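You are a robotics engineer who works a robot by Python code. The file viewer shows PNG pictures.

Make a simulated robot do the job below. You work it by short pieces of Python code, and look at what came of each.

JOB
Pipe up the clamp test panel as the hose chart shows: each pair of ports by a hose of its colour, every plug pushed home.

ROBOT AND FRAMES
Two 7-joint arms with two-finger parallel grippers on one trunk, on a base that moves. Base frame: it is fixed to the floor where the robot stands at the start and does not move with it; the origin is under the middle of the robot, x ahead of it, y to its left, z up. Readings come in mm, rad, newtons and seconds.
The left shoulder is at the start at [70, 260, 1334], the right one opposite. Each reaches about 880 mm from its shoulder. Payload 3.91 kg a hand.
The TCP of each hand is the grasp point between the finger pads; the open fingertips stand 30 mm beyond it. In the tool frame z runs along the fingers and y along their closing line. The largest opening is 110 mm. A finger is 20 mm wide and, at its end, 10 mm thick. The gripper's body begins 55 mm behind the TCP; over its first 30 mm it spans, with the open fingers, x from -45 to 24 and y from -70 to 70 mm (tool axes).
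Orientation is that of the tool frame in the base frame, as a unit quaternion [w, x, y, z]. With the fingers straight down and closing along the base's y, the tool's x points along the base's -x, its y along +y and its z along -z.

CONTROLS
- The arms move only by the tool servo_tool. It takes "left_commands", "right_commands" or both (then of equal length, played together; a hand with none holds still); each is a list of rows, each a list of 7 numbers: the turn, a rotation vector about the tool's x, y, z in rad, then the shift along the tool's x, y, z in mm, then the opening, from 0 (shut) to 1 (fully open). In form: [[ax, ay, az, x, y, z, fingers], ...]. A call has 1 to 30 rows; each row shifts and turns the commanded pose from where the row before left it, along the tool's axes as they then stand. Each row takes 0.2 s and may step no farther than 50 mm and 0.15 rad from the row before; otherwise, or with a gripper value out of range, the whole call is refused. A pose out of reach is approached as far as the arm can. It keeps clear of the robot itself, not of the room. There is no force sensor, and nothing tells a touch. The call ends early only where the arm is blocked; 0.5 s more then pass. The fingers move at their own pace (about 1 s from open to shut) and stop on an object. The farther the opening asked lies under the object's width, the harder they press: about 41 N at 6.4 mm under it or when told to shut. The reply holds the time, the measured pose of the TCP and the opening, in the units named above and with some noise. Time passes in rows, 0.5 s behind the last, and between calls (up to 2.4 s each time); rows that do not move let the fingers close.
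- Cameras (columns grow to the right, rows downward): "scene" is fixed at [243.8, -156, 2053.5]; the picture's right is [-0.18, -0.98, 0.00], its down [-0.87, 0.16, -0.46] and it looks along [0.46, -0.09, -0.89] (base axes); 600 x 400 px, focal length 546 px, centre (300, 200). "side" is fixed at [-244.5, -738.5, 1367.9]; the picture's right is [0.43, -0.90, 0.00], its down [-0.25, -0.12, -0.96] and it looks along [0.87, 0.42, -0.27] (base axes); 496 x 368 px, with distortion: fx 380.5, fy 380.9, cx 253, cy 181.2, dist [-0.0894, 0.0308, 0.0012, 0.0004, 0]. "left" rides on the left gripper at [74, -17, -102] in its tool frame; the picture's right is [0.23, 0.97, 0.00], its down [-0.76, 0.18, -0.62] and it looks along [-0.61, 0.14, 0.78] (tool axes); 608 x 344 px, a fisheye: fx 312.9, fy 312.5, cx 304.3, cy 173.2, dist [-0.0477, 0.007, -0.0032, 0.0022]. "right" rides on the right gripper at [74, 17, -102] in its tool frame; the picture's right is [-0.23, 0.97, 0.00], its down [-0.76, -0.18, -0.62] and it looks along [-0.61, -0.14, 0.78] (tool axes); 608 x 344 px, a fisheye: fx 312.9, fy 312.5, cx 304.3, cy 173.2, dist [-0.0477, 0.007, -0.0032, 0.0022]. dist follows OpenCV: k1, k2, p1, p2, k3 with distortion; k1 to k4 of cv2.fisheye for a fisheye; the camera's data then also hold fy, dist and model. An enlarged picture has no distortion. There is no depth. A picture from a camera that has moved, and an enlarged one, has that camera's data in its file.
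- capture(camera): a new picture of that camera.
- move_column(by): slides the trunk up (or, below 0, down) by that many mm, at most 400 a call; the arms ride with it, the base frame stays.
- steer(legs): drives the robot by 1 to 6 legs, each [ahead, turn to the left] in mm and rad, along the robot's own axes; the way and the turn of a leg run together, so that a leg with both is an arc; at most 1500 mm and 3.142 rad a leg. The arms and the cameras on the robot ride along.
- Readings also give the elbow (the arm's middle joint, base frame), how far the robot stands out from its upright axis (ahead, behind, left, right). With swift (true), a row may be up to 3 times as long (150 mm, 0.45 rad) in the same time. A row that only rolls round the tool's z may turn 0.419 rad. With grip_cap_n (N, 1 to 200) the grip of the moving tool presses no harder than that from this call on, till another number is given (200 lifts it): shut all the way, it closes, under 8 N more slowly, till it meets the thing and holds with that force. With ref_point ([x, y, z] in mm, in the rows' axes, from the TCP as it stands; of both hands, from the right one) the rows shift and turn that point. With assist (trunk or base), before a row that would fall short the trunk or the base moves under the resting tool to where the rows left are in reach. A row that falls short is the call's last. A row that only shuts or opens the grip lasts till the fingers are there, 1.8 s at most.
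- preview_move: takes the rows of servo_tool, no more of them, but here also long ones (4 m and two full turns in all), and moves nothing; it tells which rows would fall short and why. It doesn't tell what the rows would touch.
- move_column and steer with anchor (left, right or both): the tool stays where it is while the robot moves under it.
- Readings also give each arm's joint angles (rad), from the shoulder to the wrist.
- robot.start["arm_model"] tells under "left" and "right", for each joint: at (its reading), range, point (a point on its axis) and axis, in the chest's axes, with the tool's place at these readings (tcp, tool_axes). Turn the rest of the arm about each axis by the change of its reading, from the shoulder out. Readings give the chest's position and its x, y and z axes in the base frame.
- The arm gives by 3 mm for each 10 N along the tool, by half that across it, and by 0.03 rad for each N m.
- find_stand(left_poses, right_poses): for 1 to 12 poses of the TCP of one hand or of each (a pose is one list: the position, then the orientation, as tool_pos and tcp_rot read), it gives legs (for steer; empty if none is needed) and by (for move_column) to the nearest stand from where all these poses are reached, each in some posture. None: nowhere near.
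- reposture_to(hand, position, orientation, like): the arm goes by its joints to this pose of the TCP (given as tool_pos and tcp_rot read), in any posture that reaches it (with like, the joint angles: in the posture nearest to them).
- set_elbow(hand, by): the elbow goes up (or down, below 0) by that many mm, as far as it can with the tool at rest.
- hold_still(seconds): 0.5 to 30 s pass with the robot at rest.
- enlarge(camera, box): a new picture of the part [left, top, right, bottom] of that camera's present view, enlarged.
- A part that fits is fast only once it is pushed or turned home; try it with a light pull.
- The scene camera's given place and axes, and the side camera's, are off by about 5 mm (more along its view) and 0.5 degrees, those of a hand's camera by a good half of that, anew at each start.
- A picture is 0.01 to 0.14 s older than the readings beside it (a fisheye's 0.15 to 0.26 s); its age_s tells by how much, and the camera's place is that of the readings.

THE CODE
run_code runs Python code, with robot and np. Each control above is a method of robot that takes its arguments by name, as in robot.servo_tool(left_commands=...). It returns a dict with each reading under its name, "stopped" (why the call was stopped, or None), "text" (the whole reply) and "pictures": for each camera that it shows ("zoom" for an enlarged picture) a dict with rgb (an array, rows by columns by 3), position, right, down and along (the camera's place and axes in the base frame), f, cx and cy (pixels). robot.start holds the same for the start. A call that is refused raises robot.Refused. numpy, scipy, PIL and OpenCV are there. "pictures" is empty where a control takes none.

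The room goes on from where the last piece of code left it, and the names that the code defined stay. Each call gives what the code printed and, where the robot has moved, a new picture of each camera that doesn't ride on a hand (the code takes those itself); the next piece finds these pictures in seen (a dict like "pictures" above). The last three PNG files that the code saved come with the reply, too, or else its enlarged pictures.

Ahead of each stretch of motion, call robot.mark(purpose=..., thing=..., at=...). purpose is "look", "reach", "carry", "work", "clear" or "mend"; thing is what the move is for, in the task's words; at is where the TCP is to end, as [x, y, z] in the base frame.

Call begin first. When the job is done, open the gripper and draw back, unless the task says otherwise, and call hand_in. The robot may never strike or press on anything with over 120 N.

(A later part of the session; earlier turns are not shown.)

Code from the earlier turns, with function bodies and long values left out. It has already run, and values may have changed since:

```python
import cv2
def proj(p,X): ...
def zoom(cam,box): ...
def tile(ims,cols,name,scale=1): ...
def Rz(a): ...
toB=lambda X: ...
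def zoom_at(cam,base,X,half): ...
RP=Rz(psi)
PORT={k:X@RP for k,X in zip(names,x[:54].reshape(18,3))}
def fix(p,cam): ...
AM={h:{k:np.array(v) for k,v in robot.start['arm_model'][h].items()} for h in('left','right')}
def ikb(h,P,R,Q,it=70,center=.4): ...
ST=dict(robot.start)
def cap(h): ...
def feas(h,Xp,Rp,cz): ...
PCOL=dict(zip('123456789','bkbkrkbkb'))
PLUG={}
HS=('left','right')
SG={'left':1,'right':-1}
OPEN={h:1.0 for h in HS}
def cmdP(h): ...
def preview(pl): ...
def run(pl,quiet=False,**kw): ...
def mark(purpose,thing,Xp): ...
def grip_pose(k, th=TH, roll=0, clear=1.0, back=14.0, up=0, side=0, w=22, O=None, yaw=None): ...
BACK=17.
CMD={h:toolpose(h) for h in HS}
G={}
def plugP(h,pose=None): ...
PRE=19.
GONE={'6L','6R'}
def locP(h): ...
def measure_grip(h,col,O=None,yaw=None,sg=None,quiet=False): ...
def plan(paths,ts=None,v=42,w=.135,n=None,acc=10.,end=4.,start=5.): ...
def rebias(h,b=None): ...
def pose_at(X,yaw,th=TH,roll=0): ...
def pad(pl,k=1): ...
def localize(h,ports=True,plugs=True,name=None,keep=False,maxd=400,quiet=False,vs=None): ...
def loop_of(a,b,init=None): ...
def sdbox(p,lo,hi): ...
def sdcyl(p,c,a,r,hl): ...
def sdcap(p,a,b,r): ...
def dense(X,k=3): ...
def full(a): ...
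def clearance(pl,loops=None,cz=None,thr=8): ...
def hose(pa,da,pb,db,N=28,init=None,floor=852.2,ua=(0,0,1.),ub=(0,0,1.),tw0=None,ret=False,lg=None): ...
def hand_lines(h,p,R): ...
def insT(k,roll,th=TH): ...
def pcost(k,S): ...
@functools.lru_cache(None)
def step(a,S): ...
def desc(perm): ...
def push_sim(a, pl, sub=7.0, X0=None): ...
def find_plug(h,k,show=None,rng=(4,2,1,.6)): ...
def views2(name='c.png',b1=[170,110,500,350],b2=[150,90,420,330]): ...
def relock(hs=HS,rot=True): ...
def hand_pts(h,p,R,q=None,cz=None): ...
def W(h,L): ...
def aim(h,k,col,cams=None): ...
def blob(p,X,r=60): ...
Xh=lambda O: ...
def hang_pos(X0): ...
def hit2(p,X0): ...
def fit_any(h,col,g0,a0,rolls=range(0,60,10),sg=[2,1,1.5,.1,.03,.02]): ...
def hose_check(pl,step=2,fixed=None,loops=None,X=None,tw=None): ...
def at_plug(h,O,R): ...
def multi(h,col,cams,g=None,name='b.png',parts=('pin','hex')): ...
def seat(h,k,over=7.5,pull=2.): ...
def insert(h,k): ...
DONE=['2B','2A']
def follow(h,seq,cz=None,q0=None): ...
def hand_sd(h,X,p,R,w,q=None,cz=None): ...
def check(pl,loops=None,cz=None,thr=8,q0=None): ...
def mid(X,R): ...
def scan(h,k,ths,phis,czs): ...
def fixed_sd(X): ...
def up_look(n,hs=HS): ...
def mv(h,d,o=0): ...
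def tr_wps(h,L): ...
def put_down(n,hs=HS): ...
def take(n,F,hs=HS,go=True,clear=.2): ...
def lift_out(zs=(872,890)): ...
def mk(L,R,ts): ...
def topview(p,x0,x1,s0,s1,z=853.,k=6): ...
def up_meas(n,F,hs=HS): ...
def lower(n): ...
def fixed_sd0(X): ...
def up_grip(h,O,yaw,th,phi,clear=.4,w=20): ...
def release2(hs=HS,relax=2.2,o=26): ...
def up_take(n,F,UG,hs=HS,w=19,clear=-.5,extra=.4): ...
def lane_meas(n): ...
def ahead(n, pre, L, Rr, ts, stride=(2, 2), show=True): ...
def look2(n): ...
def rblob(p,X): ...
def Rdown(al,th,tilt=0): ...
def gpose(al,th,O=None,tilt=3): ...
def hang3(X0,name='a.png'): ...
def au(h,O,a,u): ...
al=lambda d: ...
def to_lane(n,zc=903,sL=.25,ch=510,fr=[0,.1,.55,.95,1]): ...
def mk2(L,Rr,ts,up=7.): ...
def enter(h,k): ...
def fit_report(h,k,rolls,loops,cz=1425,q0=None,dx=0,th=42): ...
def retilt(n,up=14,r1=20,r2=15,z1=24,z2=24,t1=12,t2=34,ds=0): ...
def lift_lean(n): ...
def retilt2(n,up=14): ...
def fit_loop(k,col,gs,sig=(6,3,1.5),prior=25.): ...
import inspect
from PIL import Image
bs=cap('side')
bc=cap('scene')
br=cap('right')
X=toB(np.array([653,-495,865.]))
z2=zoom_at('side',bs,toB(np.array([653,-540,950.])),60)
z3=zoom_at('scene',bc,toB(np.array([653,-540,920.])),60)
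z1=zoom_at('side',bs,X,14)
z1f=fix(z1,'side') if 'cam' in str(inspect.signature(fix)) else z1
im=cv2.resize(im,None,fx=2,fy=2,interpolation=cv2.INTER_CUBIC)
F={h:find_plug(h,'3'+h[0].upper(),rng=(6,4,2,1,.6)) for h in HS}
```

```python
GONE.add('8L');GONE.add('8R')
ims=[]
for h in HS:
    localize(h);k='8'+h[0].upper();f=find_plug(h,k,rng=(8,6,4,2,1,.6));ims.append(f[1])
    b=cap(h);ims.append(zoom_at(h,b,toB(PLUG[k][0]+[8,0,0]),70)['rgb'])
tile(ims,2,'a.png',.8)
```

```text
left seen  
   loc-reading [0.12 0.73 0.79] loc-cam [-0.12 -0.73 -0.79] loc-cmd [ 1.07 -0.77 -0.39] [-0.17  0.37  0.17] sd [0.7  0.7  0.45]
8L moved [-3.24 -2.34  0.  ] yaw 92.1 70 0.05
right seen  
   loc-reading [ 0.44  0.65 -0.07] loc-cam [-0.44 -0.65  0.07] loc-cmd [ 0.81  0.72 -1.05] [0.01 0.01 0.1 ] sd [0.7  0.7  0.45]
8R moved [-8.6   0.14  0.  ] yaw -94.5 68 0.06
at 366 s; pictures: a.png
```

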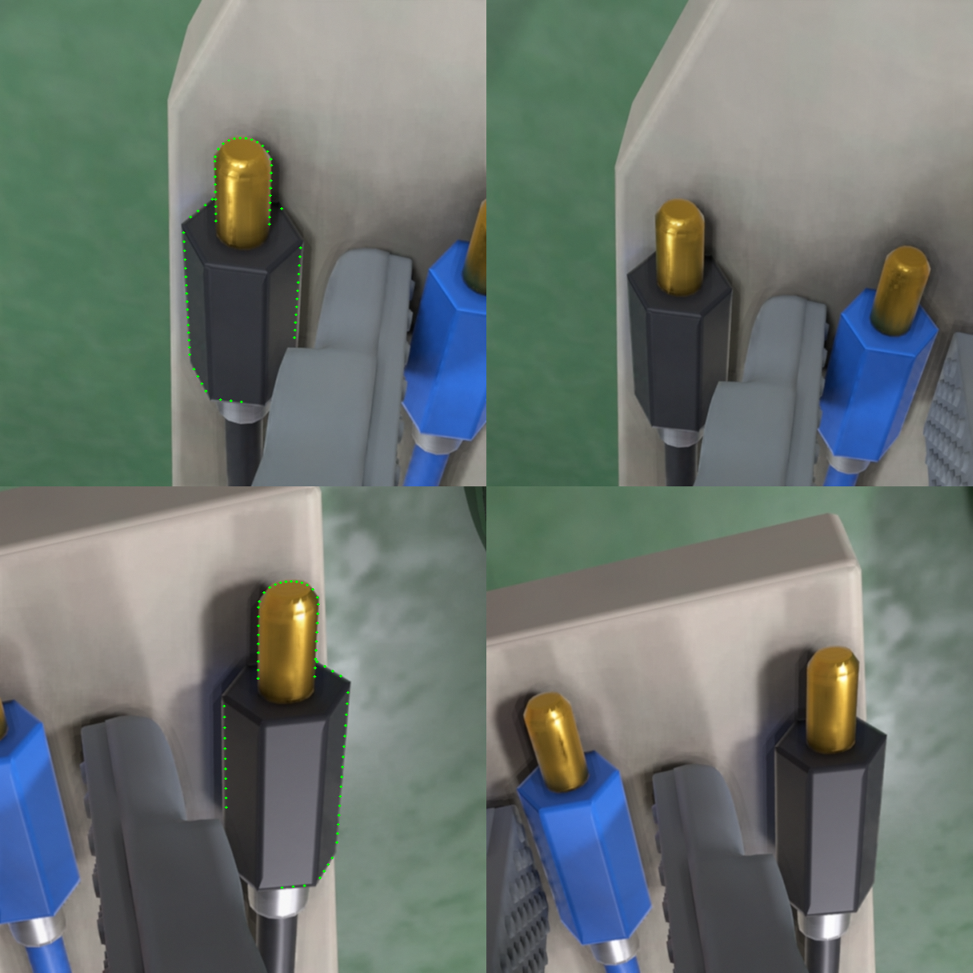

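```python
for h in HS:
    k='8'+h[0].upper();f=find_plug(h,k,rng=(8,6,4,2,1,.6));PLUG[k]=f[0];GONE.discard(k)
    k='3'+h[0].upper();f=find_plug(h,k,rng=(4,2,1,.6));PLUG[k]=f[0]
print({k:(np.round(PLUG[k][0],1),round(np.degrees(PLUG[k][1]),1)) for k in ['3L','3R','8L','8R']})
print(ST['left_elbow'],ST['right_elbow'],ST['trunk travel left (down, up)'])
```

```text
8L moved [-3.24 -2.34  0.  ] yaw 92.1 70 0.06
3L moved [-0.73 -2.62  0.  ] yaw 90.5 62 0.06
8R moved [-8.6   0.14  0.  ] yaw -94.5 68 0.06
3R moved [ 1.2  -1.31  0.01] yaw -90.0 65 0.05
{'3L': (array([652.7,  10.7, 855.7]), np.float64(90.5)), '3R': (array([ 654.1, -505. ,  855.7]), np.float64(-90.0)), '8L': (array([620.2,  11.7, 855.7]), np.float64(92.1)), '8R': (array([ 616. , -503.3,  855.7]), np.float64(-94.5))}
[508.5, 134.8, 1171.8] [336.5, -769.1, 1250.3] [-794.0, 145.0]
at 366 s; pictures: 2193_zoom.png, 2195_zoom.png, 2197_zoom.png
```

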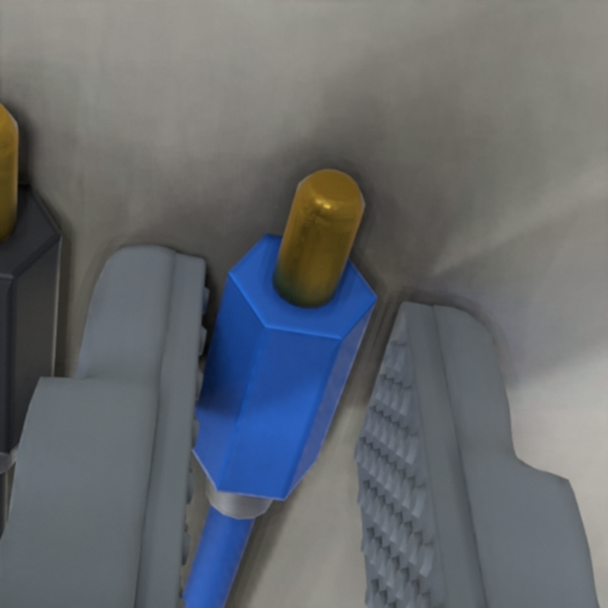

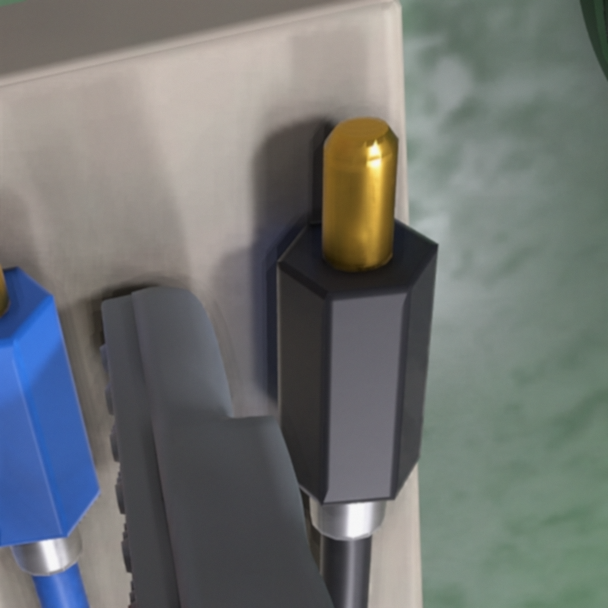

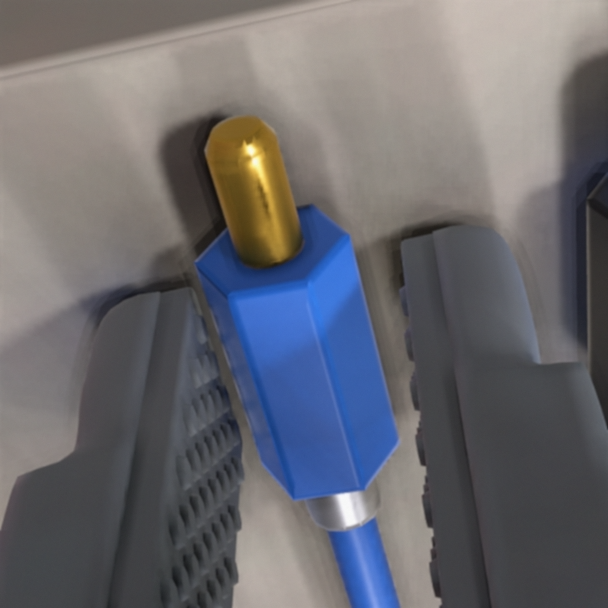

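```python
for h in HS:
    k='3'+h[0].upper()
    for th in (24,28,32,36,42):
        p,R=grip_pose(None,th=th,back=BACK,O=PLUG[k][0],yaw=np.pi/2*SG[h]);row=[]
        for cz in (1287,1330,1370,1400,1425):
            best=(-9,None)
            P_,R_=feas(h,p,R,cz);Q0=np.array(ST[h+'_joint angles'])+np.random.default_rng(0).normal(0,.5,(40,7))
            Q,e,mg,pts=ikb(h,np.tile(P_,(40,1)),np.tile(R_,(40,1,1)),Q0)
            ok=(e<2)&(np.abs(Q-np.array(ST[h+'_joint angles'])).max(1)<1.9)
            if ok.any():
                i=np.argmax(np.where(ok,mg,-9));q=Q[i]
                l=sorted([(round(min(d.min() for d in hand_sd(h,full(a),p,R,20,q,cz).values())-3),a) for a in DONE])[:2]
                row.append('%d m%.2f %s'%(cz,mg[i],' '.join('%s:%d'%(a,d) for d,a in l)))
            else: row.append('%d --'%cz)
        print(h,th,' | '.join(row))
```

```text
left 24 1287 m0.20 2A:-30 2B:-25 | 1330 m0.18 2A:-31 2B:-25 | 1370 m0.16 2A:-31 2B:-25 | 1400 m0.25 2A:-25 2B:-25 | 1425 m0.42 2A:-26 2B:-25
left 28 1287 m0.16 4A:-34 2A:-26 | 1330 m0.14 4A:-33 2A:-26 | 1370 m0.13 2A:-20 2B:-19 | 1400 m0.24 2A:-20 2B:-19 | 1425 m0.40 2A:-31 2B:-19
left 32 1287 m0.12 4A:-35 4B:-29 | 1330 m0.10 4A:-35 4B:-28 | 1370 m0.11 4B:-23 2A:-15 | 1400 m0.29 2A:-30 4B:-20 | 1425 m0.38 2A:-37 4B:-19
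left 36 1287 m0.08 4B:-31 4A:-23 | 1330 m0.04 4B:-31 4A:-24 | 1370 m0.10 4B:-33 2A:-13 | 1400 m0.33 2A:-37 4B:-30 | 1425 m0.35 2A:-39 4B:-30
left 42 1287 m0.00 4B:-36 4A:-12 | 1330 m0.00 4B:-37 4A:-12 | 1370 m0.14 2A:-37 4B:-37 | 1400 m0.28 2A:-35 4B:-35 | 1425 m0.31 4B:-36 2A:-27
right 24 1287 m0.22 AIR:-18 3A:6 | 1330 m0.22 AIR:-18 3A:7 | 1370 m0.22 AIR:-18 3A:8 | 1400 m0.22 AIR:-18 3A:8 | 1425 m0.22 AIR:-18 3A:6
right 28 1287 m0.20 AIR:-18 3A:-7 | 1330 m0.19 AIR:-18 3A:-7 | 1370 m0.18 AIR:-18 3A:-7 | 1400 m0.18 AIR:-18 3A:-7 | 1425 m0.18 AIR:-18 3A:-7
right 32 1287 m0.16 3B:-17 AIR:-17 | 1330 m0.16 AIR:-17 3A:-15 | 1370 m0.15 AIR:-17 3A:-15 | 1400 m0.14 AIR:-17 3A:-14 | 1425 m0.13 AIR:-17 3A:-12
right 36 1287 m0.12 3B:-28 3A:-17 | 1330 m0.12 3B:-28 3A:-17 | 1370 m0.11 3B:-26 3A:-16 | 1400 m0.09 3B:-25 3A:-15 | 1425 m0.08 3B:-24 3A:-15
right 42 1287 m0.05 3B:-32 3A:-18 | 1330 m0.07 3B:-36 3A:-18 | 1370 m0.04 3B:-41 3A:-18 | 1400 m0.00 3B:-40 3A:-18 | 1425 m0.35 3A:-18 AIR:-14
at 366 s; pictures: none, as the robot has not moved
```

```python
def push_x(h,p,R,q,cz,w=20):
    out=[]
    for a in DONE:
        X=full(a);need=np.zeros(len(X))
        for dx in np.arange(0,130,3.):
            d=np.min(list(hand_sd(h,X+[dx,0,0],p,R,w,q,cz).values()),0)-3;need[d<0]=dx+3
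        if need.max()>0: out.append('%s:%d'%(a,need.max()))
    return ' '.join(out)
def bestq(h,p,R,cz,q0=None,lim=1.9):
    q0=np.array(ST[h+'_joint angles']) if q0 is None else np.array(q0)
    P_,R_=feas(h,p,R,cz);Q0=q0+np.random.default_rng(0).normal(0,.5,(40,7))
    Q,e,mg,pts=ikb(h,np.tile(P_,(40,1)),np.tile(R_,(40,1,1)),Q0);ok=(e<2)&(np.abs(Q-q0).max(1)<lim)
    if not ok.any(): return None,-1
    i=np.argmax(np.where(ok,mg,-9));return Q[i],mg[i]
for h in HS:
    k='3'+h[0].upper()
    for th,dx in ((28,0),(32,0),(36,0),(42,-30)):
        p,R=grip_pose(None,th=th,back=BACK,O=PLUG[k][0]+[dx,0,0],yaw=np.pi/2*SG[h])
        for cz in (1287,1410):
            q,m=bestq(h,p,R,cz);print(h,th,dx,cz,round(m,2),np.round(q,2) if q is not None else None,push_x(h,p,R,q,cz))
for th in (28,32,36,42):
    print('th',th);fit_report('left','1A',[-70,-80,-90],DONE,th=th);fit_report('right','C3+',[0,5],DONE,th=th)
```

```text
left 28 0 1287 0.16 [ 1.56 -0.09 -2.35  1.19 -1.31  0.12  1.25] 2B:75 2A:48 4B:48 4A:60
left 28 0 1410 0.35 [ 0.74 -0.01 -0.62  0.75 -1.11 -1.63 -0.05] 2B:75 2A:63 4B:51
left 32 0 1287 0.12 [ 1.54 -0.15 -2.39  1.13 -1.35  0.14  1.25] 2B:75 2A:42 4B:66 4A:63
left 32 0 1410 0.37 [ 0.77 -0.04 -0.7   0.68 -1.08 -1.63 -0.03] 2B:75 2A:60 4B:66
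left 36 0 1287 0.08 [ 1.51 -0.21 -2.44  1.05 -1.39  0.17  1.23] 2B:75 2A:33 4B:75 4A:63
left 36 0 1410 0.34 [ 0.77 -0.05 -0.75  0.65 -0.97 -1.66 -0.1 ] 2B:75 2A:54 4B:75
left 42 -30 1287 0.04 [ 1.51 -0.28 -2.51  1.13 -1.43  0.19  1.35] 2B:45 4B:48 4A:27
left 42 -30 1410 0.22 [ 0.74 -0.09 -0.75  0.63 -1.14 -1.79  0.11] 2B:45 2A:33 4B:42
right 28 0 1287 0.2 [ 1.59  0.19 -2.35  1.41 -1.27 -0.01  1.28] 3B:9 3A:21 AIR:66
right 28 0 1410 0.18 [ 1.22  0.17 -2.11  0.95 -1.29 -0.25  0.97] 3A:12 AIR:66
right 32 0 1287 0.16 [ 1.59  0.13 -2.4   1.38 -1.3   0.02  1.3 ] 3B:36 3A:42 AIR:72
right 32 0 1410 0.13 [ 1.2   0.11 -2.13  0.86 -1.33 -0.26  0.97] 3B:21 3A:36 AIR:72
right 36 0 1287 0.12 [ 1.57  0.07 -2.45  1.33 -1.33  0.04  1.32] 3B:42 3A:54 AIR:78
right 36 0 1410 0.08 [ 1.16  0.05 -2.13  0.75 -1.38 -0.29  0.94] 3B:42 3A:51 AIR:78
right 42 -30 1287 0.04 [ 1.57 -0.01 -2.52  1.41 -1.36  0.07  1.46] 3B:9 3A:27 AIR:51
right 42 -30 1410 0.04 [ 1.17 -0.02 -2.3   0.83 -1.43 -0.22  1.13] 3B:36 3A:36 AIR:51
th 28
1A -70 m 0.75 fix 16 
1A -80 m 0.49 fix -3 
1A -90 m -0.03 fix -23 
C3+ 0 m 0.39 fix -1 
C3+ 5 m 0.43 fix 11 
th 32
1A -70 m 0.83 fix 16 2B 5@62(body) slope -0.09@62
1A -80 m 0.63 fix -4 
1A -90 m 0.30 fix -23 
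C3+ 0 m 0.41 fix 10 
C3+ 5 m 0.46 fix 15 
th 36
1A -70 m 0.85 fix 19 2B 1@73(body) slope -0.02@73
1A -80 m 0.74 fix -5 
1A -90 m 0.46 fix -23 
C3+ 0 m 0.43 fix 22 
C3+ 5 m 0.48 fix 25 
th 42
1A -70 m 0.87 fix 17 2B -4@84(body) slope 0.05@78
1A -80 m 0.81 fix -8 2B 7@84(body) slope -0.08@89
1A -90 m 0.64 fix -24 
C3+ 0 m 0.46 fix 40 
C3+ 5 m 0.52 fix 41
at 366 s; pictures: none, as the robot has not moved
```

```python
def gpose2(n,h,th,clear=1.0,O=None,yaw=None):
    return grip_pose(None,th=th,back=BACK,clear=clear,O=PLUG[n+h[0].upper()][0] if O is None else O,yaw=np.pi/2*SG[h] if yaw is None else yaw)
def retilt3(n,th,up=16,o=20,fw=(22,30),ro=(14,12)):
    pa={};pre={};sv=dict(CMD)
    for h in HS:
        O=PLUG[n+h[0].upper()][0];gp_=gpose2(n,h,th);c=O-[0,15*SG[h],0];p0,R0=cmdP(h);th0=np.degrees(np.arcsin(R0[1,2]*SG[h]))
        pre[h]=[(p0+[0,0,6],R0,o),(p0+[0,0,17],R0,o)]
        pa[h]=[(*pose_at(c+[-fw[0],0,32],90*SG[h],th0+.3*(th-th0),-SG[h]*ro[0]),o),(*pose_at(c+[-fw[1],0,32],90*SG[h],th0+.82*(th-th0),-SG[h]*ro[1]),o),(*pose_at(c+[-11,0,27],90*SG[h],th,-SG[h]*4),o),(gp_[0]+[0,0,up],gp_[1],o)]
    try:
        for h in HS: CMD[h]=(toB(pre[h][-1][0]),RP@pre[h][-1][1])
        c=pad(plan(pa,ts=[.28,.6,.84,1],start=14.),2)
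    finally: CMD.update(sv)
    return {h:pre[h]+c[h] for h in HS}
print(OPEN)
relock()
for th in (28,32):
    pl=retilt3('3',th)
    al={h:pl[h]+[(*gpose2('3',h,th),20)] for h in HS}
    print(th,len(pl['left']),preview(al));check(al,thr=-99)
```

```text
{'left': 0.18181818181818182, 'right': 0.18181818181818182}
28 14 every row is in reach
left margin 0.14@8 panel 71@14 q [ 1.6 -0.1 -2.4  1.2 -1.3  0.1  1.3] near: 
right margin 0.16@8 panel 71@14 q [ 1.6  0.2 -2.4  1.4 -1.3  0.   1.3] near: 
hand-hand 121 at 10
32 15 every row is in reach
left margin 0.12@10 panel 67@15 q [ 1.5 -0.2 -2.4  1.1 -1.3  0.2  1.3] near: 
right margin 0.15@8 panel 67@15 q [ 1.6  0.1 -2.4  1.4 -1.3  0.   1.3] near: 
hand-hand 87 at 15
at 366 s; pictures: scene, side
```

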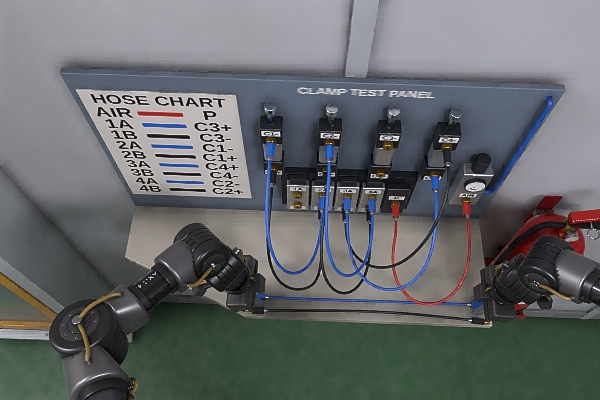

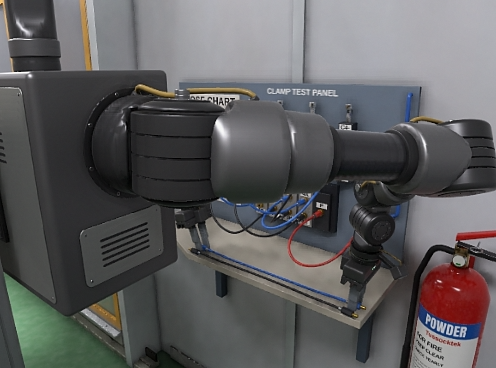

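```python
def ahead2(n,th,pre,L,Rr,ts,stride=(3,2),hc=True,q0=None,thr=8,prev=True):
    sv=(dict(CMD),dict(OPEN));gp={h:gpose2(n,h,th) for h in HS}
    try:
        q=check({h:pre[h]+[(*gp[h],0)] for h in HS},thr=-99) if pre else None
        for h in HS: CMD[h]=(toB(gp[h][0]),RP@gp[h][1]);OPEN[h]=0;O=PLUG[n+h[0].upper()][0];G[h]=((O-gp[h][0])@gp[h][1],gp[h][1].T@Rz(np.pi/2*SG[h]))
        c=mk(L,Rr,ts)
        check(c,q0=q,thr=thr)
        Xs=hose_check(c) if hc else None
    finally:
        CMD.update(sv[0]);OPEN.update(sv[1]);G.clear()
    al={h:(pre[h][:-2][::-1][::stride[0]][::-1] if pre else [])+[(*gp[h],0)]+c[h][:-2][::-1][::stride[1]][::-1] for h in HS}
    if prev: print('rows',len(al['left']),'carry',len(c['left']),preview(al))
    return c,Xs
P1=PORT['1A']
L=[([650,9,885],90,-2),([622,6,905],82,-12),([598,2,925],50,-25),([592,5,965],15,-42),([640,10,990],-5,-60),([715,-22,1002],-14,-68),(P1-[50,-14,0],-8,-70),(P1-[PRE,0,0],0,-70)]
Rr=[([651,-503,885],-90,2),([623,-497,905],-82,6),([598,-455,928],-50,8),([585,-385,975],-18,4),([585,-320,1030],0,2),([595,-280,1075],0,2),([605,-262,1105],0,3),([610,-255,1115],0,4)]
ts=[.06,.15,.3,.47,.64,.8,.92,1]
pre=retilt3('3',32)
c,Xs=ahead2('3',32,pre,L,Rr,ts)
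```

```text
left margin 0.12@10 panel 67@15 q [ 1.5 -0.2 -2.4  1.1 -1.3  0.2  1.3] near: 
right margin 0.15@8 panel 67@15 q [ 1.6  0.1 -2.4  1.4 -1.3  0.   1.3] near: 
hand-hand 87 at 15
left margin 0.08@8 panel 26@23 q [ 1.1  0.6 -1.4  1.4 -0.2  0.2 -0.6] near: 0:-31 4A/wrist, 1:-33 2A/neck, 2:-10 2A/neck, 3:-10 2B/rail, 4:7 2B/rail, 21:0 2B/rail, 22:-3 2B/body, 23:-3 2B/body, 24:-3 2B/body, 25:-3 2B/body
right margin 0.11@15 panel 77@0 q [ 2.2  0.1 -2.   2.2 -1.1 -0.2  0.6] near: 0:-19 3B/wrist, 1:-13 AIR/rail, 2:0 AIR/rail
hand-hand 87 at 0
1: ch441 z851 tw-0.0 hand51 AIR:56 | 3: ch433 z859 tw-0.1 hand52 AIR:41 | 5: ch421 z869 tw-0.2 hand52 AIR:57 | 7: ch407 z882 tw-0.3 hand52 AIR:64 | 9: ch393 z899 tw-0.4 hand52 AIR:70 | 11: ch382 z920 tw-0.5 hand52 AIR:80 | 13: ch367 z941 tw-0.6 hand52 AIR:96 | 15: ch351 z961 tw-0.7 hand54 2B:87 | 17: ch324 z980 tw-0.7 hand55 2B:55 | 19: ch293 z987 tw-0.3 hand54 2B:16 | 21: ch285 z987 tw0.1 hand51 2B:24 | 23: ch288 z986 tw0.3 hand49 2A:25 | 25: ch288 z986 tw0.3 hand49 2A:25
rows 18 carry 26 every row is in reach
at 366 s; pictures: scene, side
```

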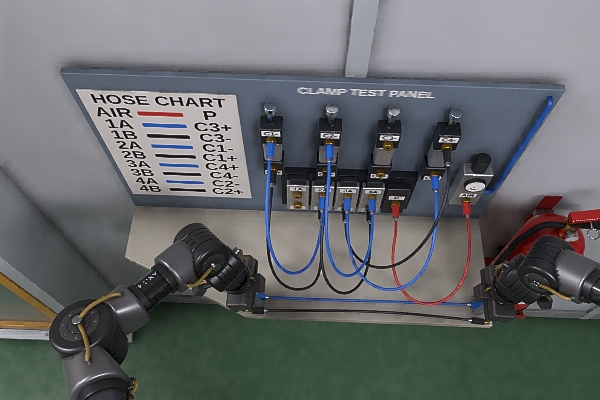

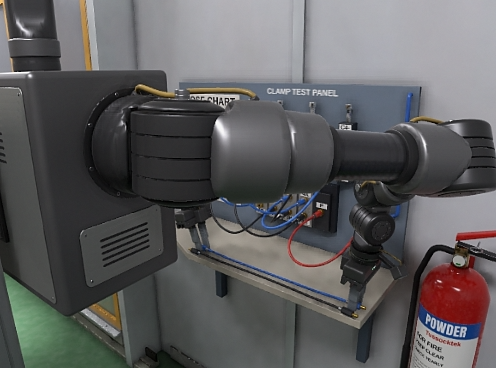

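```python
z=fix(zoom('scene',[235,280,500,335]),'scene');im=topview(z,595,680,-530,40,z=852.,k=2);Image.fromarray(im).save('a.png')
for ro in (0,5,10):
    fit_report('right','C3+',[ro],DONE,cz=1287,q0=[2.2,.1,-2,2.2,-1.1,-.2,.6],th=32)
for ro in (-65,-70,-75,-80):
    fit_report('left','1A',[ro],DONE,cz=1287,q0=[1.1,.6,-1.4,1.4,-.2,.2,-.6],th=32)
```

```text
C3+ 0 m 0.40 fix 10 
C3+ 5 m 0.45 fix 15 
C3+ 10 m 0.50 fix 26 
1A -65 m 1.02 fix 10 2B -1@62(body) slope 0.03@62
1A -70 m 1.02 fix 16 2B 5@62(body) slope -0.09@62
1A -75 m 1.01 fix 25 
1A -80 m 1.00 fix 33
at 366 s; pictures: a.png
```

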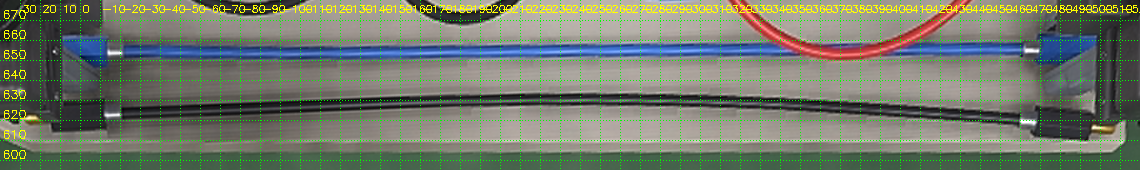

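```python
TH3=35
L=[([652,9.2,878],90,0),([644,8.5,897],89,-3),([618,5,912],80,-12),([596,2,932],50,-25),([590,5,968],15,-44),([640,10,992],-5,-63),([715,-22,1002],-14,-74),(P1-[50,-14,0],-8,-78),(P1-[PRE,0,0],0,-78)]
Rr=[([653.5,-503.8,878],-90,0),([645,-503,897],-89,2),([619,-496,912],-80,6),([596,-455,935],-50,8),([583,-385,978],-18,5),([585,-320,1030],0,5),([595,-280,1072],0,7),([605,-262,1098],0,9),([610,-255,1108],0,9)]
ts=[.04,.09,.17,.31,.48,.65,.81,.92,1]
pre=retilt3('3',TH3)
c,Xs=ahead2('3',TH3,pre,L,Rr,ts,stride=(2,2))
for X in Xs[:5]: i=X[:,2].argmin();print(np.round(X[i],0),np.round(X[0]),np.round(X[-1]))
fit_report('right','C3+',[5,9],DONE,cz=1287,q0=[2.2,.1,-2,2.2,-1.1,-.2,.6],th=TH3)
```

```text
left margin 0.10@14 panel 64@15 q [ 1.5 -0.2 -2.4  1.1 -1.4  0.2  1.2] near: 
right margin 0.12@15 panel 64@15 q [ 1.6  0.1 -2.4  1.3 -1.3  0.   1.3] near: 
hand-hand 62 at 15
left margin 0.00@10 panel 38@24 q [ 0.9  0.6 -1.1  1.4 -0.3  0.2 -0.7] near: 0:-36 4B/wrist, 1:-33 2A/neck, 2:-17 4A/wrist, 3:-8 2B/rail, 4:7 2B/rail, 22:7 2B/rail, 23:6 2B/body, 24:4 2B/body, 25:4 2B/body, 26:4 2B/body
right margin 0.07@16 panel 74@0 q [ 2.2  0.1 -2.1  2.3 -1.1 -0.4  0.7] near: 0:-25 3B/wrist, 1:-21 3A/wrist, 2:-5 3A/wrist
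hand-hand 61 at 0
1: ch442 z851 tw-0.0 hand47 AIR:57 | 3: ch434 z864 tw-0.1 hand49 AIR:37 | 5: ch422 z874 tw-0.2 hand49 AIR:55 | 7: ch409 z886 tw-0.2 hand49 AIR:64 | 9: ch396 z902 tw-0.3 hand49 AIR:71 | 11: ch384 z920 tw-0.5 hand49 AIR:81 | 13: ch372 z938 tw-0.6 hand49 AIR:94 | 15: ch356 z957 tw-0.7 hand50 2B:94 | 17: ch338 z975 tw-0.7 hand52 2B:71 | 19: ch303 z984 tw-0.6 hand53 2B:33 | 21: ch283 z985 tw-0.1 hand49 2B:8 | 23: ch285 z984 tw0.2 hand46 2A:29 | 25: ch286 z983 tw0.2 hand45 2A:27 | 26: ch286 z983 tw0.2 hand45 2A:27
rows 21 carry 27 left hand would fall short: row 15, 16 (row 15: the arm can't take that pose from this posture; short by 10.0 mm and 0.157 rad; another posture of the arm reaches the last pose; with assist the robot looks for a place from which the rows are in reach)
[ 651. -247.  852.] [651. -26. 884.] [ 652. -469.  884.]
[ 605. -246.  864.] [620. -29. 909.] [ 621. -464.  909.]
[ 551. -240.  874.] [595. -29. 920.] [ 596. -452.  921.]
[ 512. -231.  887.] [579. -26. 928.] [ 580. -436.  930.]
[ 486. -220.  903.] [568. -22. 939.] [ 567. -418.  942.]
C3+ 5 m 0.46 fix 22 
C3+ 9 m 0.49 fix 30
at 366 s; pictures: scene, side
```

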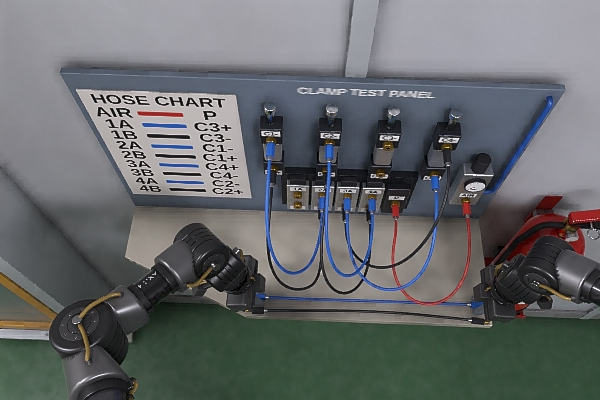

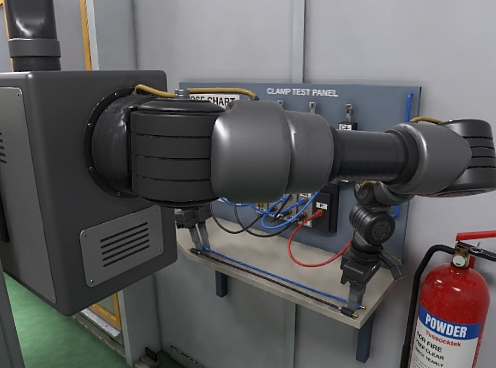

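```python
print(np.round(AM['left']['range'],2))
q0=follow('left',pre['left']+[(*gpose2('3','left',TH3),0)])[1][-1]
M,Q=follow('left',c['left'],None,q0)
for i in range(0,len(M),2): print(i,round(M[i],2),np.round(Q[i],2))
def mkL(r2,r3,r4,y3=50,y4=15,s3=2,s4=5,x3=596,x4=590):
    return [([652,9.7,880],90,0),([646,9,903],89.5,-2),([620,7.5,914],84,r2),([x3,s3,932],y3,r3),([x4,s4,968],y4,r4),([640,10,992],-5,-63),([715,-22,1002],-14,-74),(P1-[50,-14,0],-8,-78),(P1-[PRE,0,0],0,-78)]
Rr=[([653.5,-504,880],-90,0),([647,-503.5,903],-89.5,2),([621,-500,914],-84,6),([596,-455,935],-52,8),([583,-385,978],-18,5),([585,-320,1030],0,5),([595,-280,1072],0,7),([605,-262,1098],0,9),([610,-255,1108],0,9)]
for a in [(-8,-15,-30),(-6,-10,-25),(-14,-35,-55),(-8,-15,-30,50,15,-15,-15),(-8,-20,-40,50,15,20,30)]:
    print(a);c,_=ahead2('3',TH3,pre,mkL(*a),Rr,ts,stride=(2,2),hc=False,thr=-99)
```

```text
[[-1.15  2.97]
 [-0.4   2.57]
 [-2.57  2.57]
 [ 0.03  2.51]
 [-1.47  1.47]
 [-2.01  2.01]
 [-3.    3.  ]]
0 0.09 [ 1.55 -0.2  -2.44  1.1  -1.37  0.18  1.25]
2 0.11 [ 1.67 -0.16 -2.39  1.4  -1.36  0.09  1.46]
4 0.15 [ 1.75 -0.15 -2.41  1.79 -1.32 -0.18  1.73]
6 0.11 [ 1.78 -0.14 -2.45  2.05 -1.31 -0.47  1.83]
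8 0.04 [ 1.78 -0.13 -2.53  2.23 -1.33 -0.78  1.86]
10 0.0 [ 1.76  0.   -2.57  2.35 -1.32 -1.14  1.72]
12 0.14 [ 0.9   0.93 -1.34  2.38 -0.61 -1.09 -0.37]
14 0.2 [ 0.71  1.09 -1.17  2.31 -0.34 -0.64 -0.75]
16 0.41 [ 0.71  1.12 -1.12  2.1  -0.3  -0.15 -0.79]
18 0.75 [ 0.8   0.99 -1.1   1.76 -0.37  0.3  -0.79]
20 1.05 [ 0.9   0.77 -1.11  1.45 -0.42  0.47 -0.79]
22 1.03 [ 0.9   0.63 -1.08  1.36 -0.35  0.34 -0.76]
24 1.0 [ 0.89  0.6  -1.06  1.37 -0.31  0.22 -0.75]
26 1.0 [ 0.88  0.6  -1.05  1.37 -0.31  0.22 -0.75]
(-8, -15, -30)
left margin 0.10@14 panel 64@15 q [ 1.5 -0.2 -2.4  1.1 -1.4  0.2  1.2] near: 
right margin 0.12@15 panel 64@15 q [ 1.6  0.1 -2.4  1.3 -1.3  0.   1.3] near: 
hand-hand 62 at 15
left margin 0.09@1 panel 38@25 q [ 1.   0.6 -1.4  1.4 -0.1  0.2 -0.6] near: 
right margin 0.07@17 panel 74@0 q [ 2.2  0.1 -2.1  2.3 -1.1 -0.4  0.7] near: 
hand-hand 62 at 0
rows 21 carry 28 every row is in reach
(-6, -10, -25)
left margin 0.10@14 panel 64@15 q [ 1.5 -0.2 -2.4  1.1 -1.4  0.2  1.2] near: 
right margin 0.12@15 panel 64@15 q [ 1.6  0.1 -2.4  1.3 -1.3  0.   1.3] near: 
hand-hand 62 at 15
left margin 0.09@1 panel 38@25 q [ 1.   0.6 -1.4  1.4 -0.1  0.2 -0.6] near: 
right margin 0.07@17 panel 74@0 q [ 2.2  0.1 -2.1  2.3 -1.1 -0.4  0.7] near: 
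hand-hand 62 at 0
rows 21 carry 28 every row is in reach
(-14, -35, -55)
left margin 0.10@14 panel 64@15 q [ 1.5 -0.2 -2.4  1.1 -1.4  0.2  1.2] near: 
right margin 0.12@15 panel 64@15 q [ 1.6  0.1 -2.4  1.3 -1.3  0.   1.3] near: 
hand-hand 62 at 15
left margin -0.76@20 panel 38@24 q [ 1.6  0.  -2.6  2.  -1.5 -2.   2.2] near: 
right margin 0.07@16 panel 74@0 q [ 2.2  0.1 -2.1  2.3 -1.1 -0.4  0.7] near: 
hand-hand 62 at 0
rows 21 carry 27 left hand would fall short: row 14, 15, 16, 17, 18, 19, 20, 21 (row 14: joint 3, 5 at its end (1 is at the shoulder); short by 12.0 mm and 0.244 rad; another posture of the arm reaches the last pose; with assist the robot looks for a place from which the rows are in reach)
(-8, -15, -30, 50, 15, -15, -15)
left margin 0.10@14 panel 64@15 q [ 1.5 -0.2 -2.4  1.1 -1.4  0.2  1.2] near: 
right margin 0.12@15 panel 64@15 q [ 1.6  0.1 -2.4  1.3 -1.3  0.   1.3] near: 
hand-hand 62 at 15
left margin 0.09@1 panel 38@25 q [ 1.   0.6 -1.4  1.4 -0.1  0.2 -0.6] near: 
right margin 0.07@17 panel 74@0 q [ 2.2  0.1 -2.1  2.3 -1.1 -0.4  0.7] near: 
hand-hand 62 at 0
rows 21 carry 28 every row is in reach
(-8, -20, -40, 50, 15, 20, 30)
left margin 0.10@14 panel 64@15 q [ 1.5 -0.2 -2.4  1.1 -1.4  0.2  1.2] near: 
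right margin 0.12@15 panel 64@15 q [ 1.6  0.1 -2.4  1.3 -1.3  0.   1.3] near: 
hand-hand 62 at 15
left margin 0.03@9 panel 38@24 q [ 1.   0.6 -1.3  1.4 -0.1  0.2 -0.6] near: 
right margin 0.07@16 panel 74@0 q [ 2.2  0.1 -2.1  2.3 -1.1 -0.4  0.7] near: 
hand-hand 62 at 0
rows 21 carry 27 every row is in reach
at 366 s; pictures: scene, side
```

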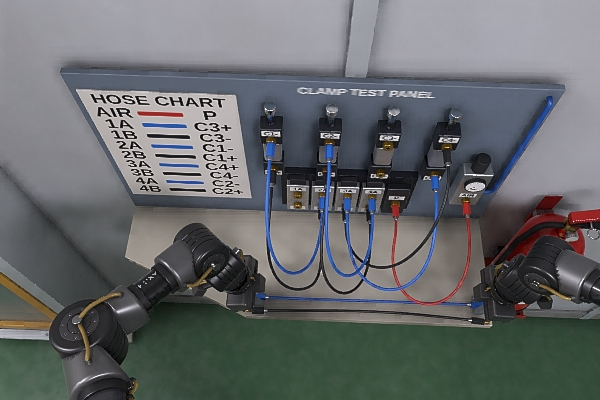

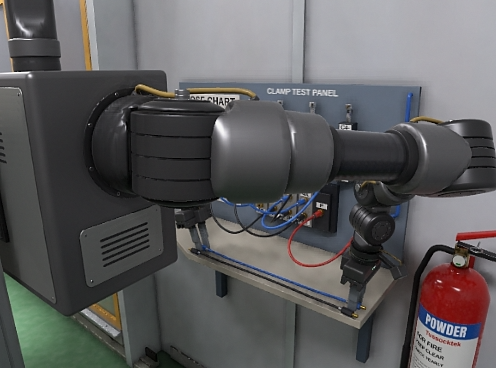

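```python
pl=retilt3('3',TH3,up=15)
t=preview(pl);print(t)
if t.startswith('every'):
    mark('reach','blue hose',pl['left'][-1][0]);run(pl)
    F=look2('3');views2()
```

```text
every row is in reach
left rows 15 t 369.7 err [-1.38 -0.6   0.65  0.23 -0.31 -0.48] w 19.9 q [ 1.57 -0.18 -2.4   1.13 -1.4   0.16  1.25] chest z 1279.1
right rows 15 t 369.7 err [-1.48 -0.05 -0.17  0.25 -0.03 -0.35] w 20.0 q [ 1.6   0.12 -2.36  1.38 -1.39  0.02  1.31] chest z 1279.1
left seen 1B:0.9 8L:4.1 
   loc-reading [ 1.3  -0.62 -0.52] loc-cam [-1.28  0.71 -1.09] loc-cmd [-0.14 -1.25  0.11] [ 0.14 -0.19 -0.38] sd [0.34 0.32 0.24]
right seen 8R:0.6 
   loc-reading [ 1.58  1.05 -0.21] loc-cam [ 1.2   0.69 -0.03] loc-cmd [ 0.13  0.97 -0.36] [ 0.18 -0.1  -0.3 ] sd [0.28 0.27 0.45]
3L moved [0.11 1.43 0.01] yaw 90.6 66 0.09
3R moved [-0.02  0.02  0.01] yaw -90.9 67 0.1
at 370 s; pictures: scene, side, a.png, c.png
```

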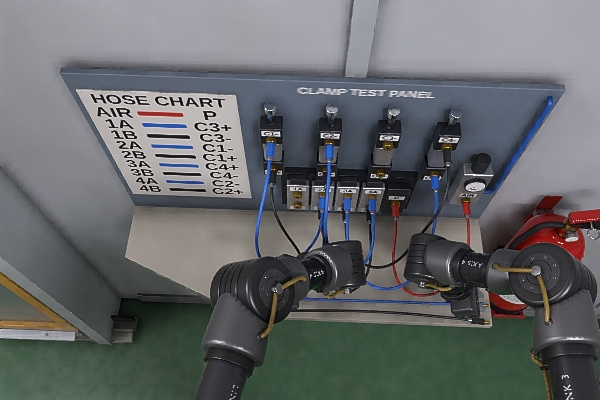

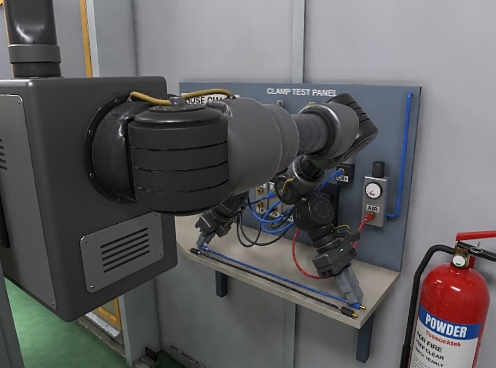

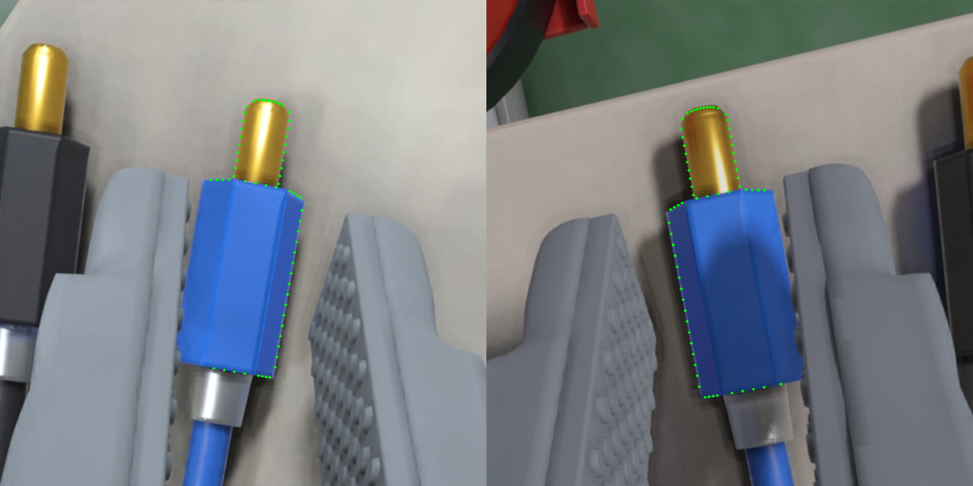

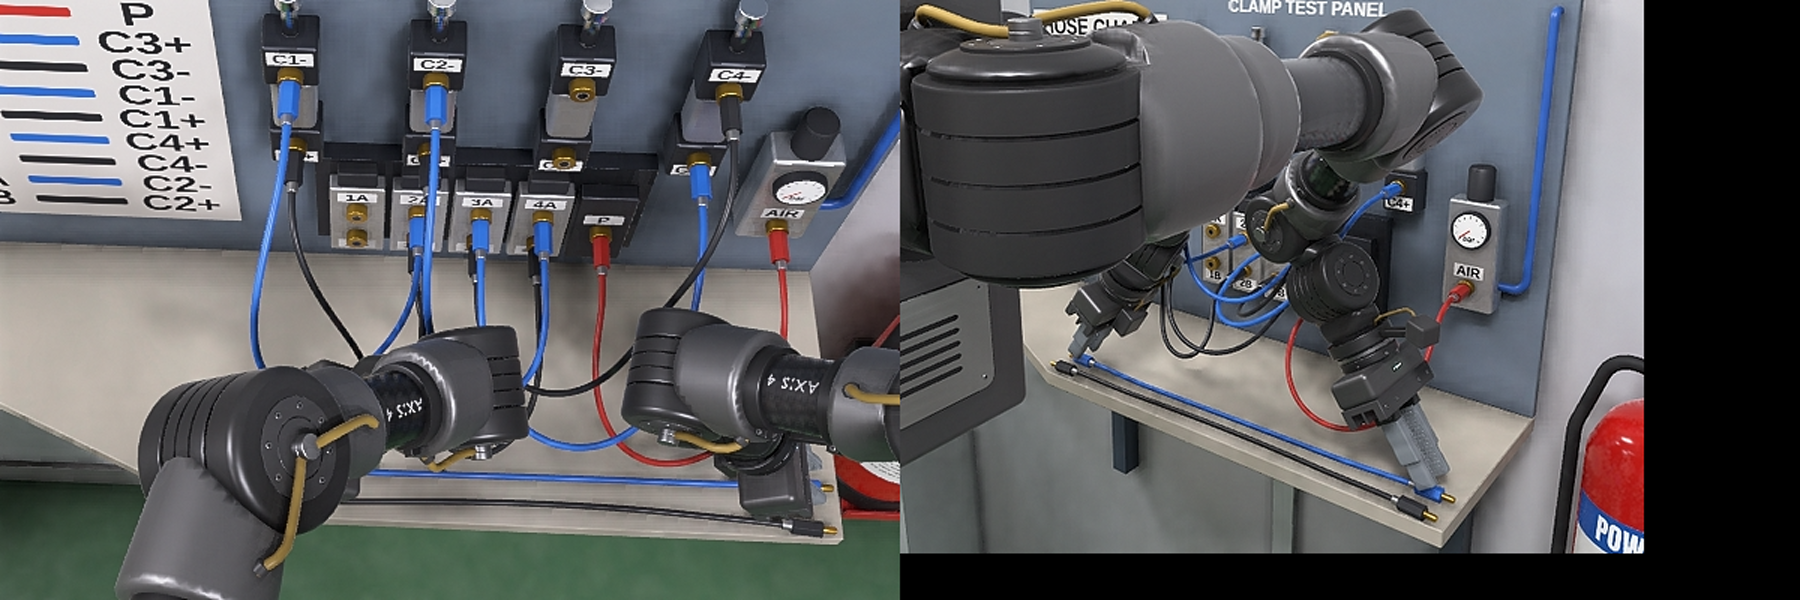

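```python
f8={h:find_plug(h,'8'+h[0].upper(),rng=(4,2,1,.6))[0] for h in HS}
for h in HS:
    PLUG['8'+h[0].upper()]=f8[h];print(h,'gap',np.round(F[h][0][0]-f8[h][0],1))
def take2(n,F,th,o=20,dx={'left':0,'right':0},hs=HS,clear=.2,go=True,lim=(1.54,1.6)):
    relock(hs);gp={h:grip_pose(None,th=th,back=BACK,clear=clear,w=o,O=F[h][0][0]+[dx[h],0,0],yaw=np.clip(F[h][0][1]*SG[h],*lim)*SG[h]) for h in hs}
    for h in hs: print(h,'move',np.round(gp[h][0]-cmdP(h)[0],1))
    pl=pad(plan({h:[(gp[h][0]+[0,0,9],gp[h][1],o),(gp[h][0],gp[h][1],o)] for h in hs},n=3))
    t=preview(pl);print(t)
    if not(go and t.startswith('every')): return pl
    run(pl)
    return gp
def shut(n,F,hs=HS):
    run({h:[mv(h,[0,0,0],0)]*2 for h in hs});ims=[]
    for h in hs:
        k=n+h[0].upper();GONE.add(k);localize(h);G[h],o=measure_grip(h,PCOL[n],*F[h][0]);ims.append(o['big'])
    tile(ims,2,'a.png',.8)
mark('reach','blue hose',gpose2('3','left',TH3)[0])
gp=take2('3',F,TH3,dx={'left':.7,'right':0})
F2=look2('3')
for h in HS:
    p,R=locP(h);print(h,'plug in tool',np.round((F2[h][0][0]-p)@R,1),'height err',np.round(p-gp[h][0],1))
```

```text
8L moved [0.13 1.47 0.  ] yaw 92.6 70 0.08
8R moved [-0.14  0.    0.  ] yaw -94.7 69 0.08
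left gap [32.6 -1.   0. ]
right gap [38.2 -1.7  0. ]
left move [  1.4   2.7 -15.9]
right move [  0.2  -0.9 -15.5]
every row is in reach
left rows 4 t 370.6 err [ 0.07  0.08  0.34  0.19 -0.17  0.08] w 19.9 q [ 1.53 -0.19 -2.42  1.07 -1.39  0.17  1.23] chest z 1279.2
right rows 4 t 370.6 err [-0.47 -1.85  0.08 -0.38 -0.16  0.08] w 20.0 q [ 1.57  0.1  -2.38  1.33 -1.38  0.01  1.3 ] chest z 1279.2
left seen 8L:0.1 
   loc-reading [ 0.5  -0.32  0.51] loc-cam [-0.45  0.96 -0.46] loc-cmd [ 0.58 -0.23  0.85] [ 0.2  -0.25  0.15] sd [0.26 0.28 0.45]
right seen 8R:0.2 
   loc-reading [0.89 1.23 0.48] loc-cam [-0.2  -0.33 -0.58] loc-cmd [ 0.43 -0.6   0.55] [-0.31 -0.24  0.06] sd [0.27 0.26 0.45]
3L moved [-0.11  1.31  0.01] yaw 90.3 65 0.07
3R moved [-0.19 -0.01  0.01] yaw -90.9 67 0.1
left plug in tool [ 7.1 -1.5 35.4] height err [ 0.5 -0.3  0.8]
right plug in tool [ 6.7  0.6 34.7] height err [ 0.3 -0.5  0.5]
at 371 s; pictures: scene, side, a.png
```

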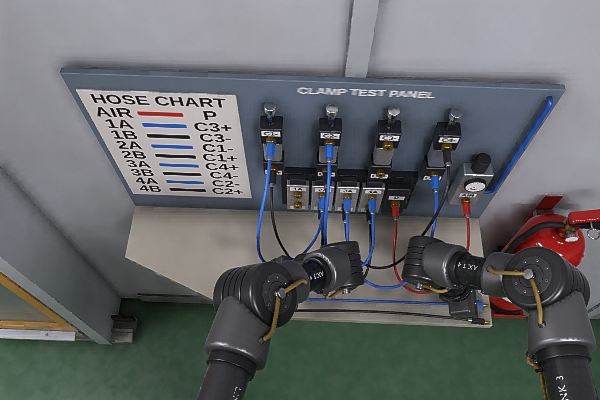

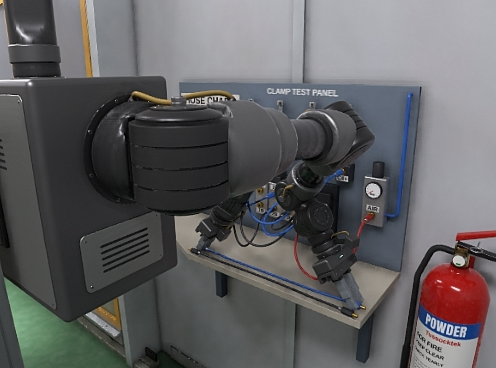

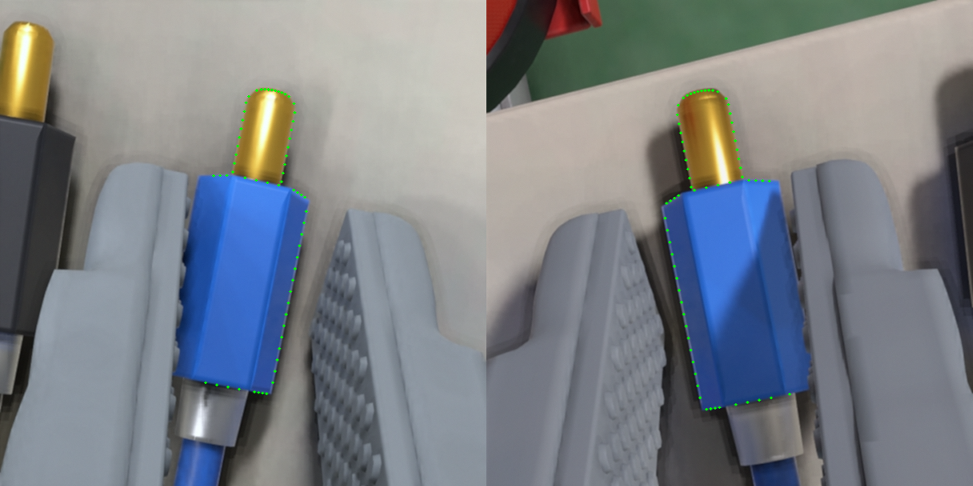

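```python
d={'left':[-1.2,0,-.7],'right':[-.5,0,-.4]}
run({h:[mv(h,d[h],0)]*2 for h in HS});ims=[]
for h in HS:
    k='3'+h[0].upper();GONE.add(k);localize(h);G[h],o=measure_grip(h,PCOL['3'],*F2[h][0]);ims.append(o['big'])
tile(ims,2,'a.png',.8)
relock()
L=mkL(-6,-10,-25)
OL,OR=[plugP(h,cmdP(h))[0] for h in HS];print(OL,OR)
L[0]=([OL[0],OL[1]-1.6,882],90,0);L[1]=([646,OL[1]-2.2,904],89.5,-2);L[2]=([620,OL[1]-3.5,915],85,-6)
Rr[0]=([OR[0],OR[1]+1.6,882],-90,0);Rr[1]=([647,OR[1]+2.2,904],-89.5,2);Rr[2]=([621,OR[1]+4,915],-85,6)
c=mk2(L,Rr,ts)
check(c);Xs=hose_check(c,step=1);print(len(c['left']),preview(c))
for X in Xs[:8]: i=X[:,2].argmin();print(np.round(X[i],0),np.round(X[0]),np.round(X[-1]))
```

```text
left rows 2 t 371.5 err [ 0.2  -0.03  0.86  0.27 -0.24  0.06] w 13.9 q [ 1.53 -0.19 -2.42  1.08 -1.39  0.16  1.24] chest z 1279.1
right rows 2 t 371.5 err [-0.29 -1.59  0.46 -0.28 -0.2   0.19] w 14.0 q [ 1.57  0.1  -2.37  1.33 -1.38  0.01  1.3 ] chest z 1279.1
left seen 8L:0.3 
   loc-reading [ 0.03 -0.38  1.06] loc-cam [ 1.02 -1.12 -1.2 ] loc-cmd [ 0.21 -0.46  1.88] [ 0.12 -0.24  0.16] sd [0.26 0.28 0.45]
left plug in tool [ 7.184 -0.077 35.8  ] axis [0.818 0.004 0.575] fit [0.07 0.08 0.  ] [-0.  -0.  -0.2] 44 0.12
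right seen 8R:0.2 
   loc-reading [0.85 1.19 0.47] loc-cam [-0.27 -0.37 -0.56] loc-cmd [ 0.51 -0.38  0.92] [-0.24 -0.15  0.08] sd [0.27 0.26 0.45]
right plug in tool [ 6.777 -0.293 34.74 ] axis [ 0.817 -0.004  0.577] fit [-0.18  0.29  0.  ] [ 0.1 -0.   0.2] 44 0.12
[652.481  12.116 855.71 ] [ 654.407 -504.873  855.711]
left margin 0.08@0 panel 38@27 q [ 1.   0.7 -1.4  1.4 -0.1  0.2 -0.6] near: 0:-32 4B/wrist, 1:-35 4B/wrist, 2:-34 4B/wrist, 3:-32 2A/neck, 4:-11 2B/rail, 5:-1 2B/rail, 25:7 2B/rail, 26:5 2B/body, 27:4 2B/body, 28:4 2B/body, 29:4 2B/body
right margin 0.06@18 panel 66@0 q [ 2.2  0.1 -2.   2.3 -1.1 -0.3  0.7] near: 0:-28 3B/wrist, 1:-27 3B/wrist, 2:-24 3A/wrist, 3:-15 3A/wrist
hand-hand 60 at 1
0: ch446 z851 tw0.0 hand43 AIR:75 | 1: ch444 z851 tw0.0 hand44 AIR:73 | 2: ch444 z851 tw0.0 hand46 AIR:63 | 3: ch442 z865 tw0.0 hand47 AIR:42 | 4: ch440 z875 tw0.0 hand47 AIR:29 | 5: ch433 z876 tw-0.0 hand48 AIR:41 | 6: ch425 z877 tw-0.0 hand48 AIR:53 | 7: ch417 z881 tw-0.0 hand48 AIR:60 | 8: ch409 z886 tw-0.0 hand48 AIR:63 | 9: ch402 z892 tw-0.0 hand48 AIR:66 | 10: ch395 z900 tw-0.1 hand48 AIR:70 | 11: ch389 z910 tw-0.1 hand48 AIR:75 | 12: ch383 z920 tw-0.2 hand48 AIR:81 | 13: ch378 z930 tw-0.2 hand48 AIR:88 | 14: ch370 z940 tw-0.3 hand48 AIR:95 | 15: ch364 z947 tw-0.4 hand49 2B:100 | 16: ch358 z953 tw-0.4 hand49 2B:97 | 17: ch354 z959 tw-0.5 hand50 2B:92 | 18: ch350 z964 tw-0.6 hand50 2B:86 | 19: ch345 z969 tw-0.7 hand51 2B:80 | 20: ch338 z976 tw-0.7 hand52 2B:71 | 21: ch321 z981 tw-0.7 hand52 2B:51 | 22: ch303 z984 tw-0.5 hand53 2B:33 | 23: ch291 z985 tw-0.4 hand51 2B:14 | 24: ch283 z985 tw-0.1 hand49 2B:8 | 25: ch283 z984 tw0.1 hand47 2B:23 | 26: ch285 z984 tw0.2 hand46 2A:29 | 27: ch286 z983 tw0.2 hand45 2A:27 | 28: ch286 z983 tw0.2 hand45 2A:27 | 29: ch286 z983 tw0.2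 hand45 2A:27
30 every row is in reach
[ 655. -278.  852.] [653. -23. 858.] [ 655. -470.  858.]
[ 655. -246.  852.] [653. -24. 863.] [ 655. -469.  863.]
[ 654. -246.  852.] [653. -24. 877.] [ 655. -468.  877.]
[ 648. -246.  865.] [648. -25. 900.] [ 650. -468.  900.]
[ 615. -246.  876.] [622. -26. 913.] [ 623. -466.  913.]
[ 583. -244.  877.] [605. -27. 919.] [ 606. -461.  920.]
[ 556. -240.  878.] [595. -27. 922.] [ 596. -453.  924.]
[ 532. -236.  881.] [586. -27. 925.] [ 588. -444.  927.]
at 372 s; pictures: scene, side, a.png
```

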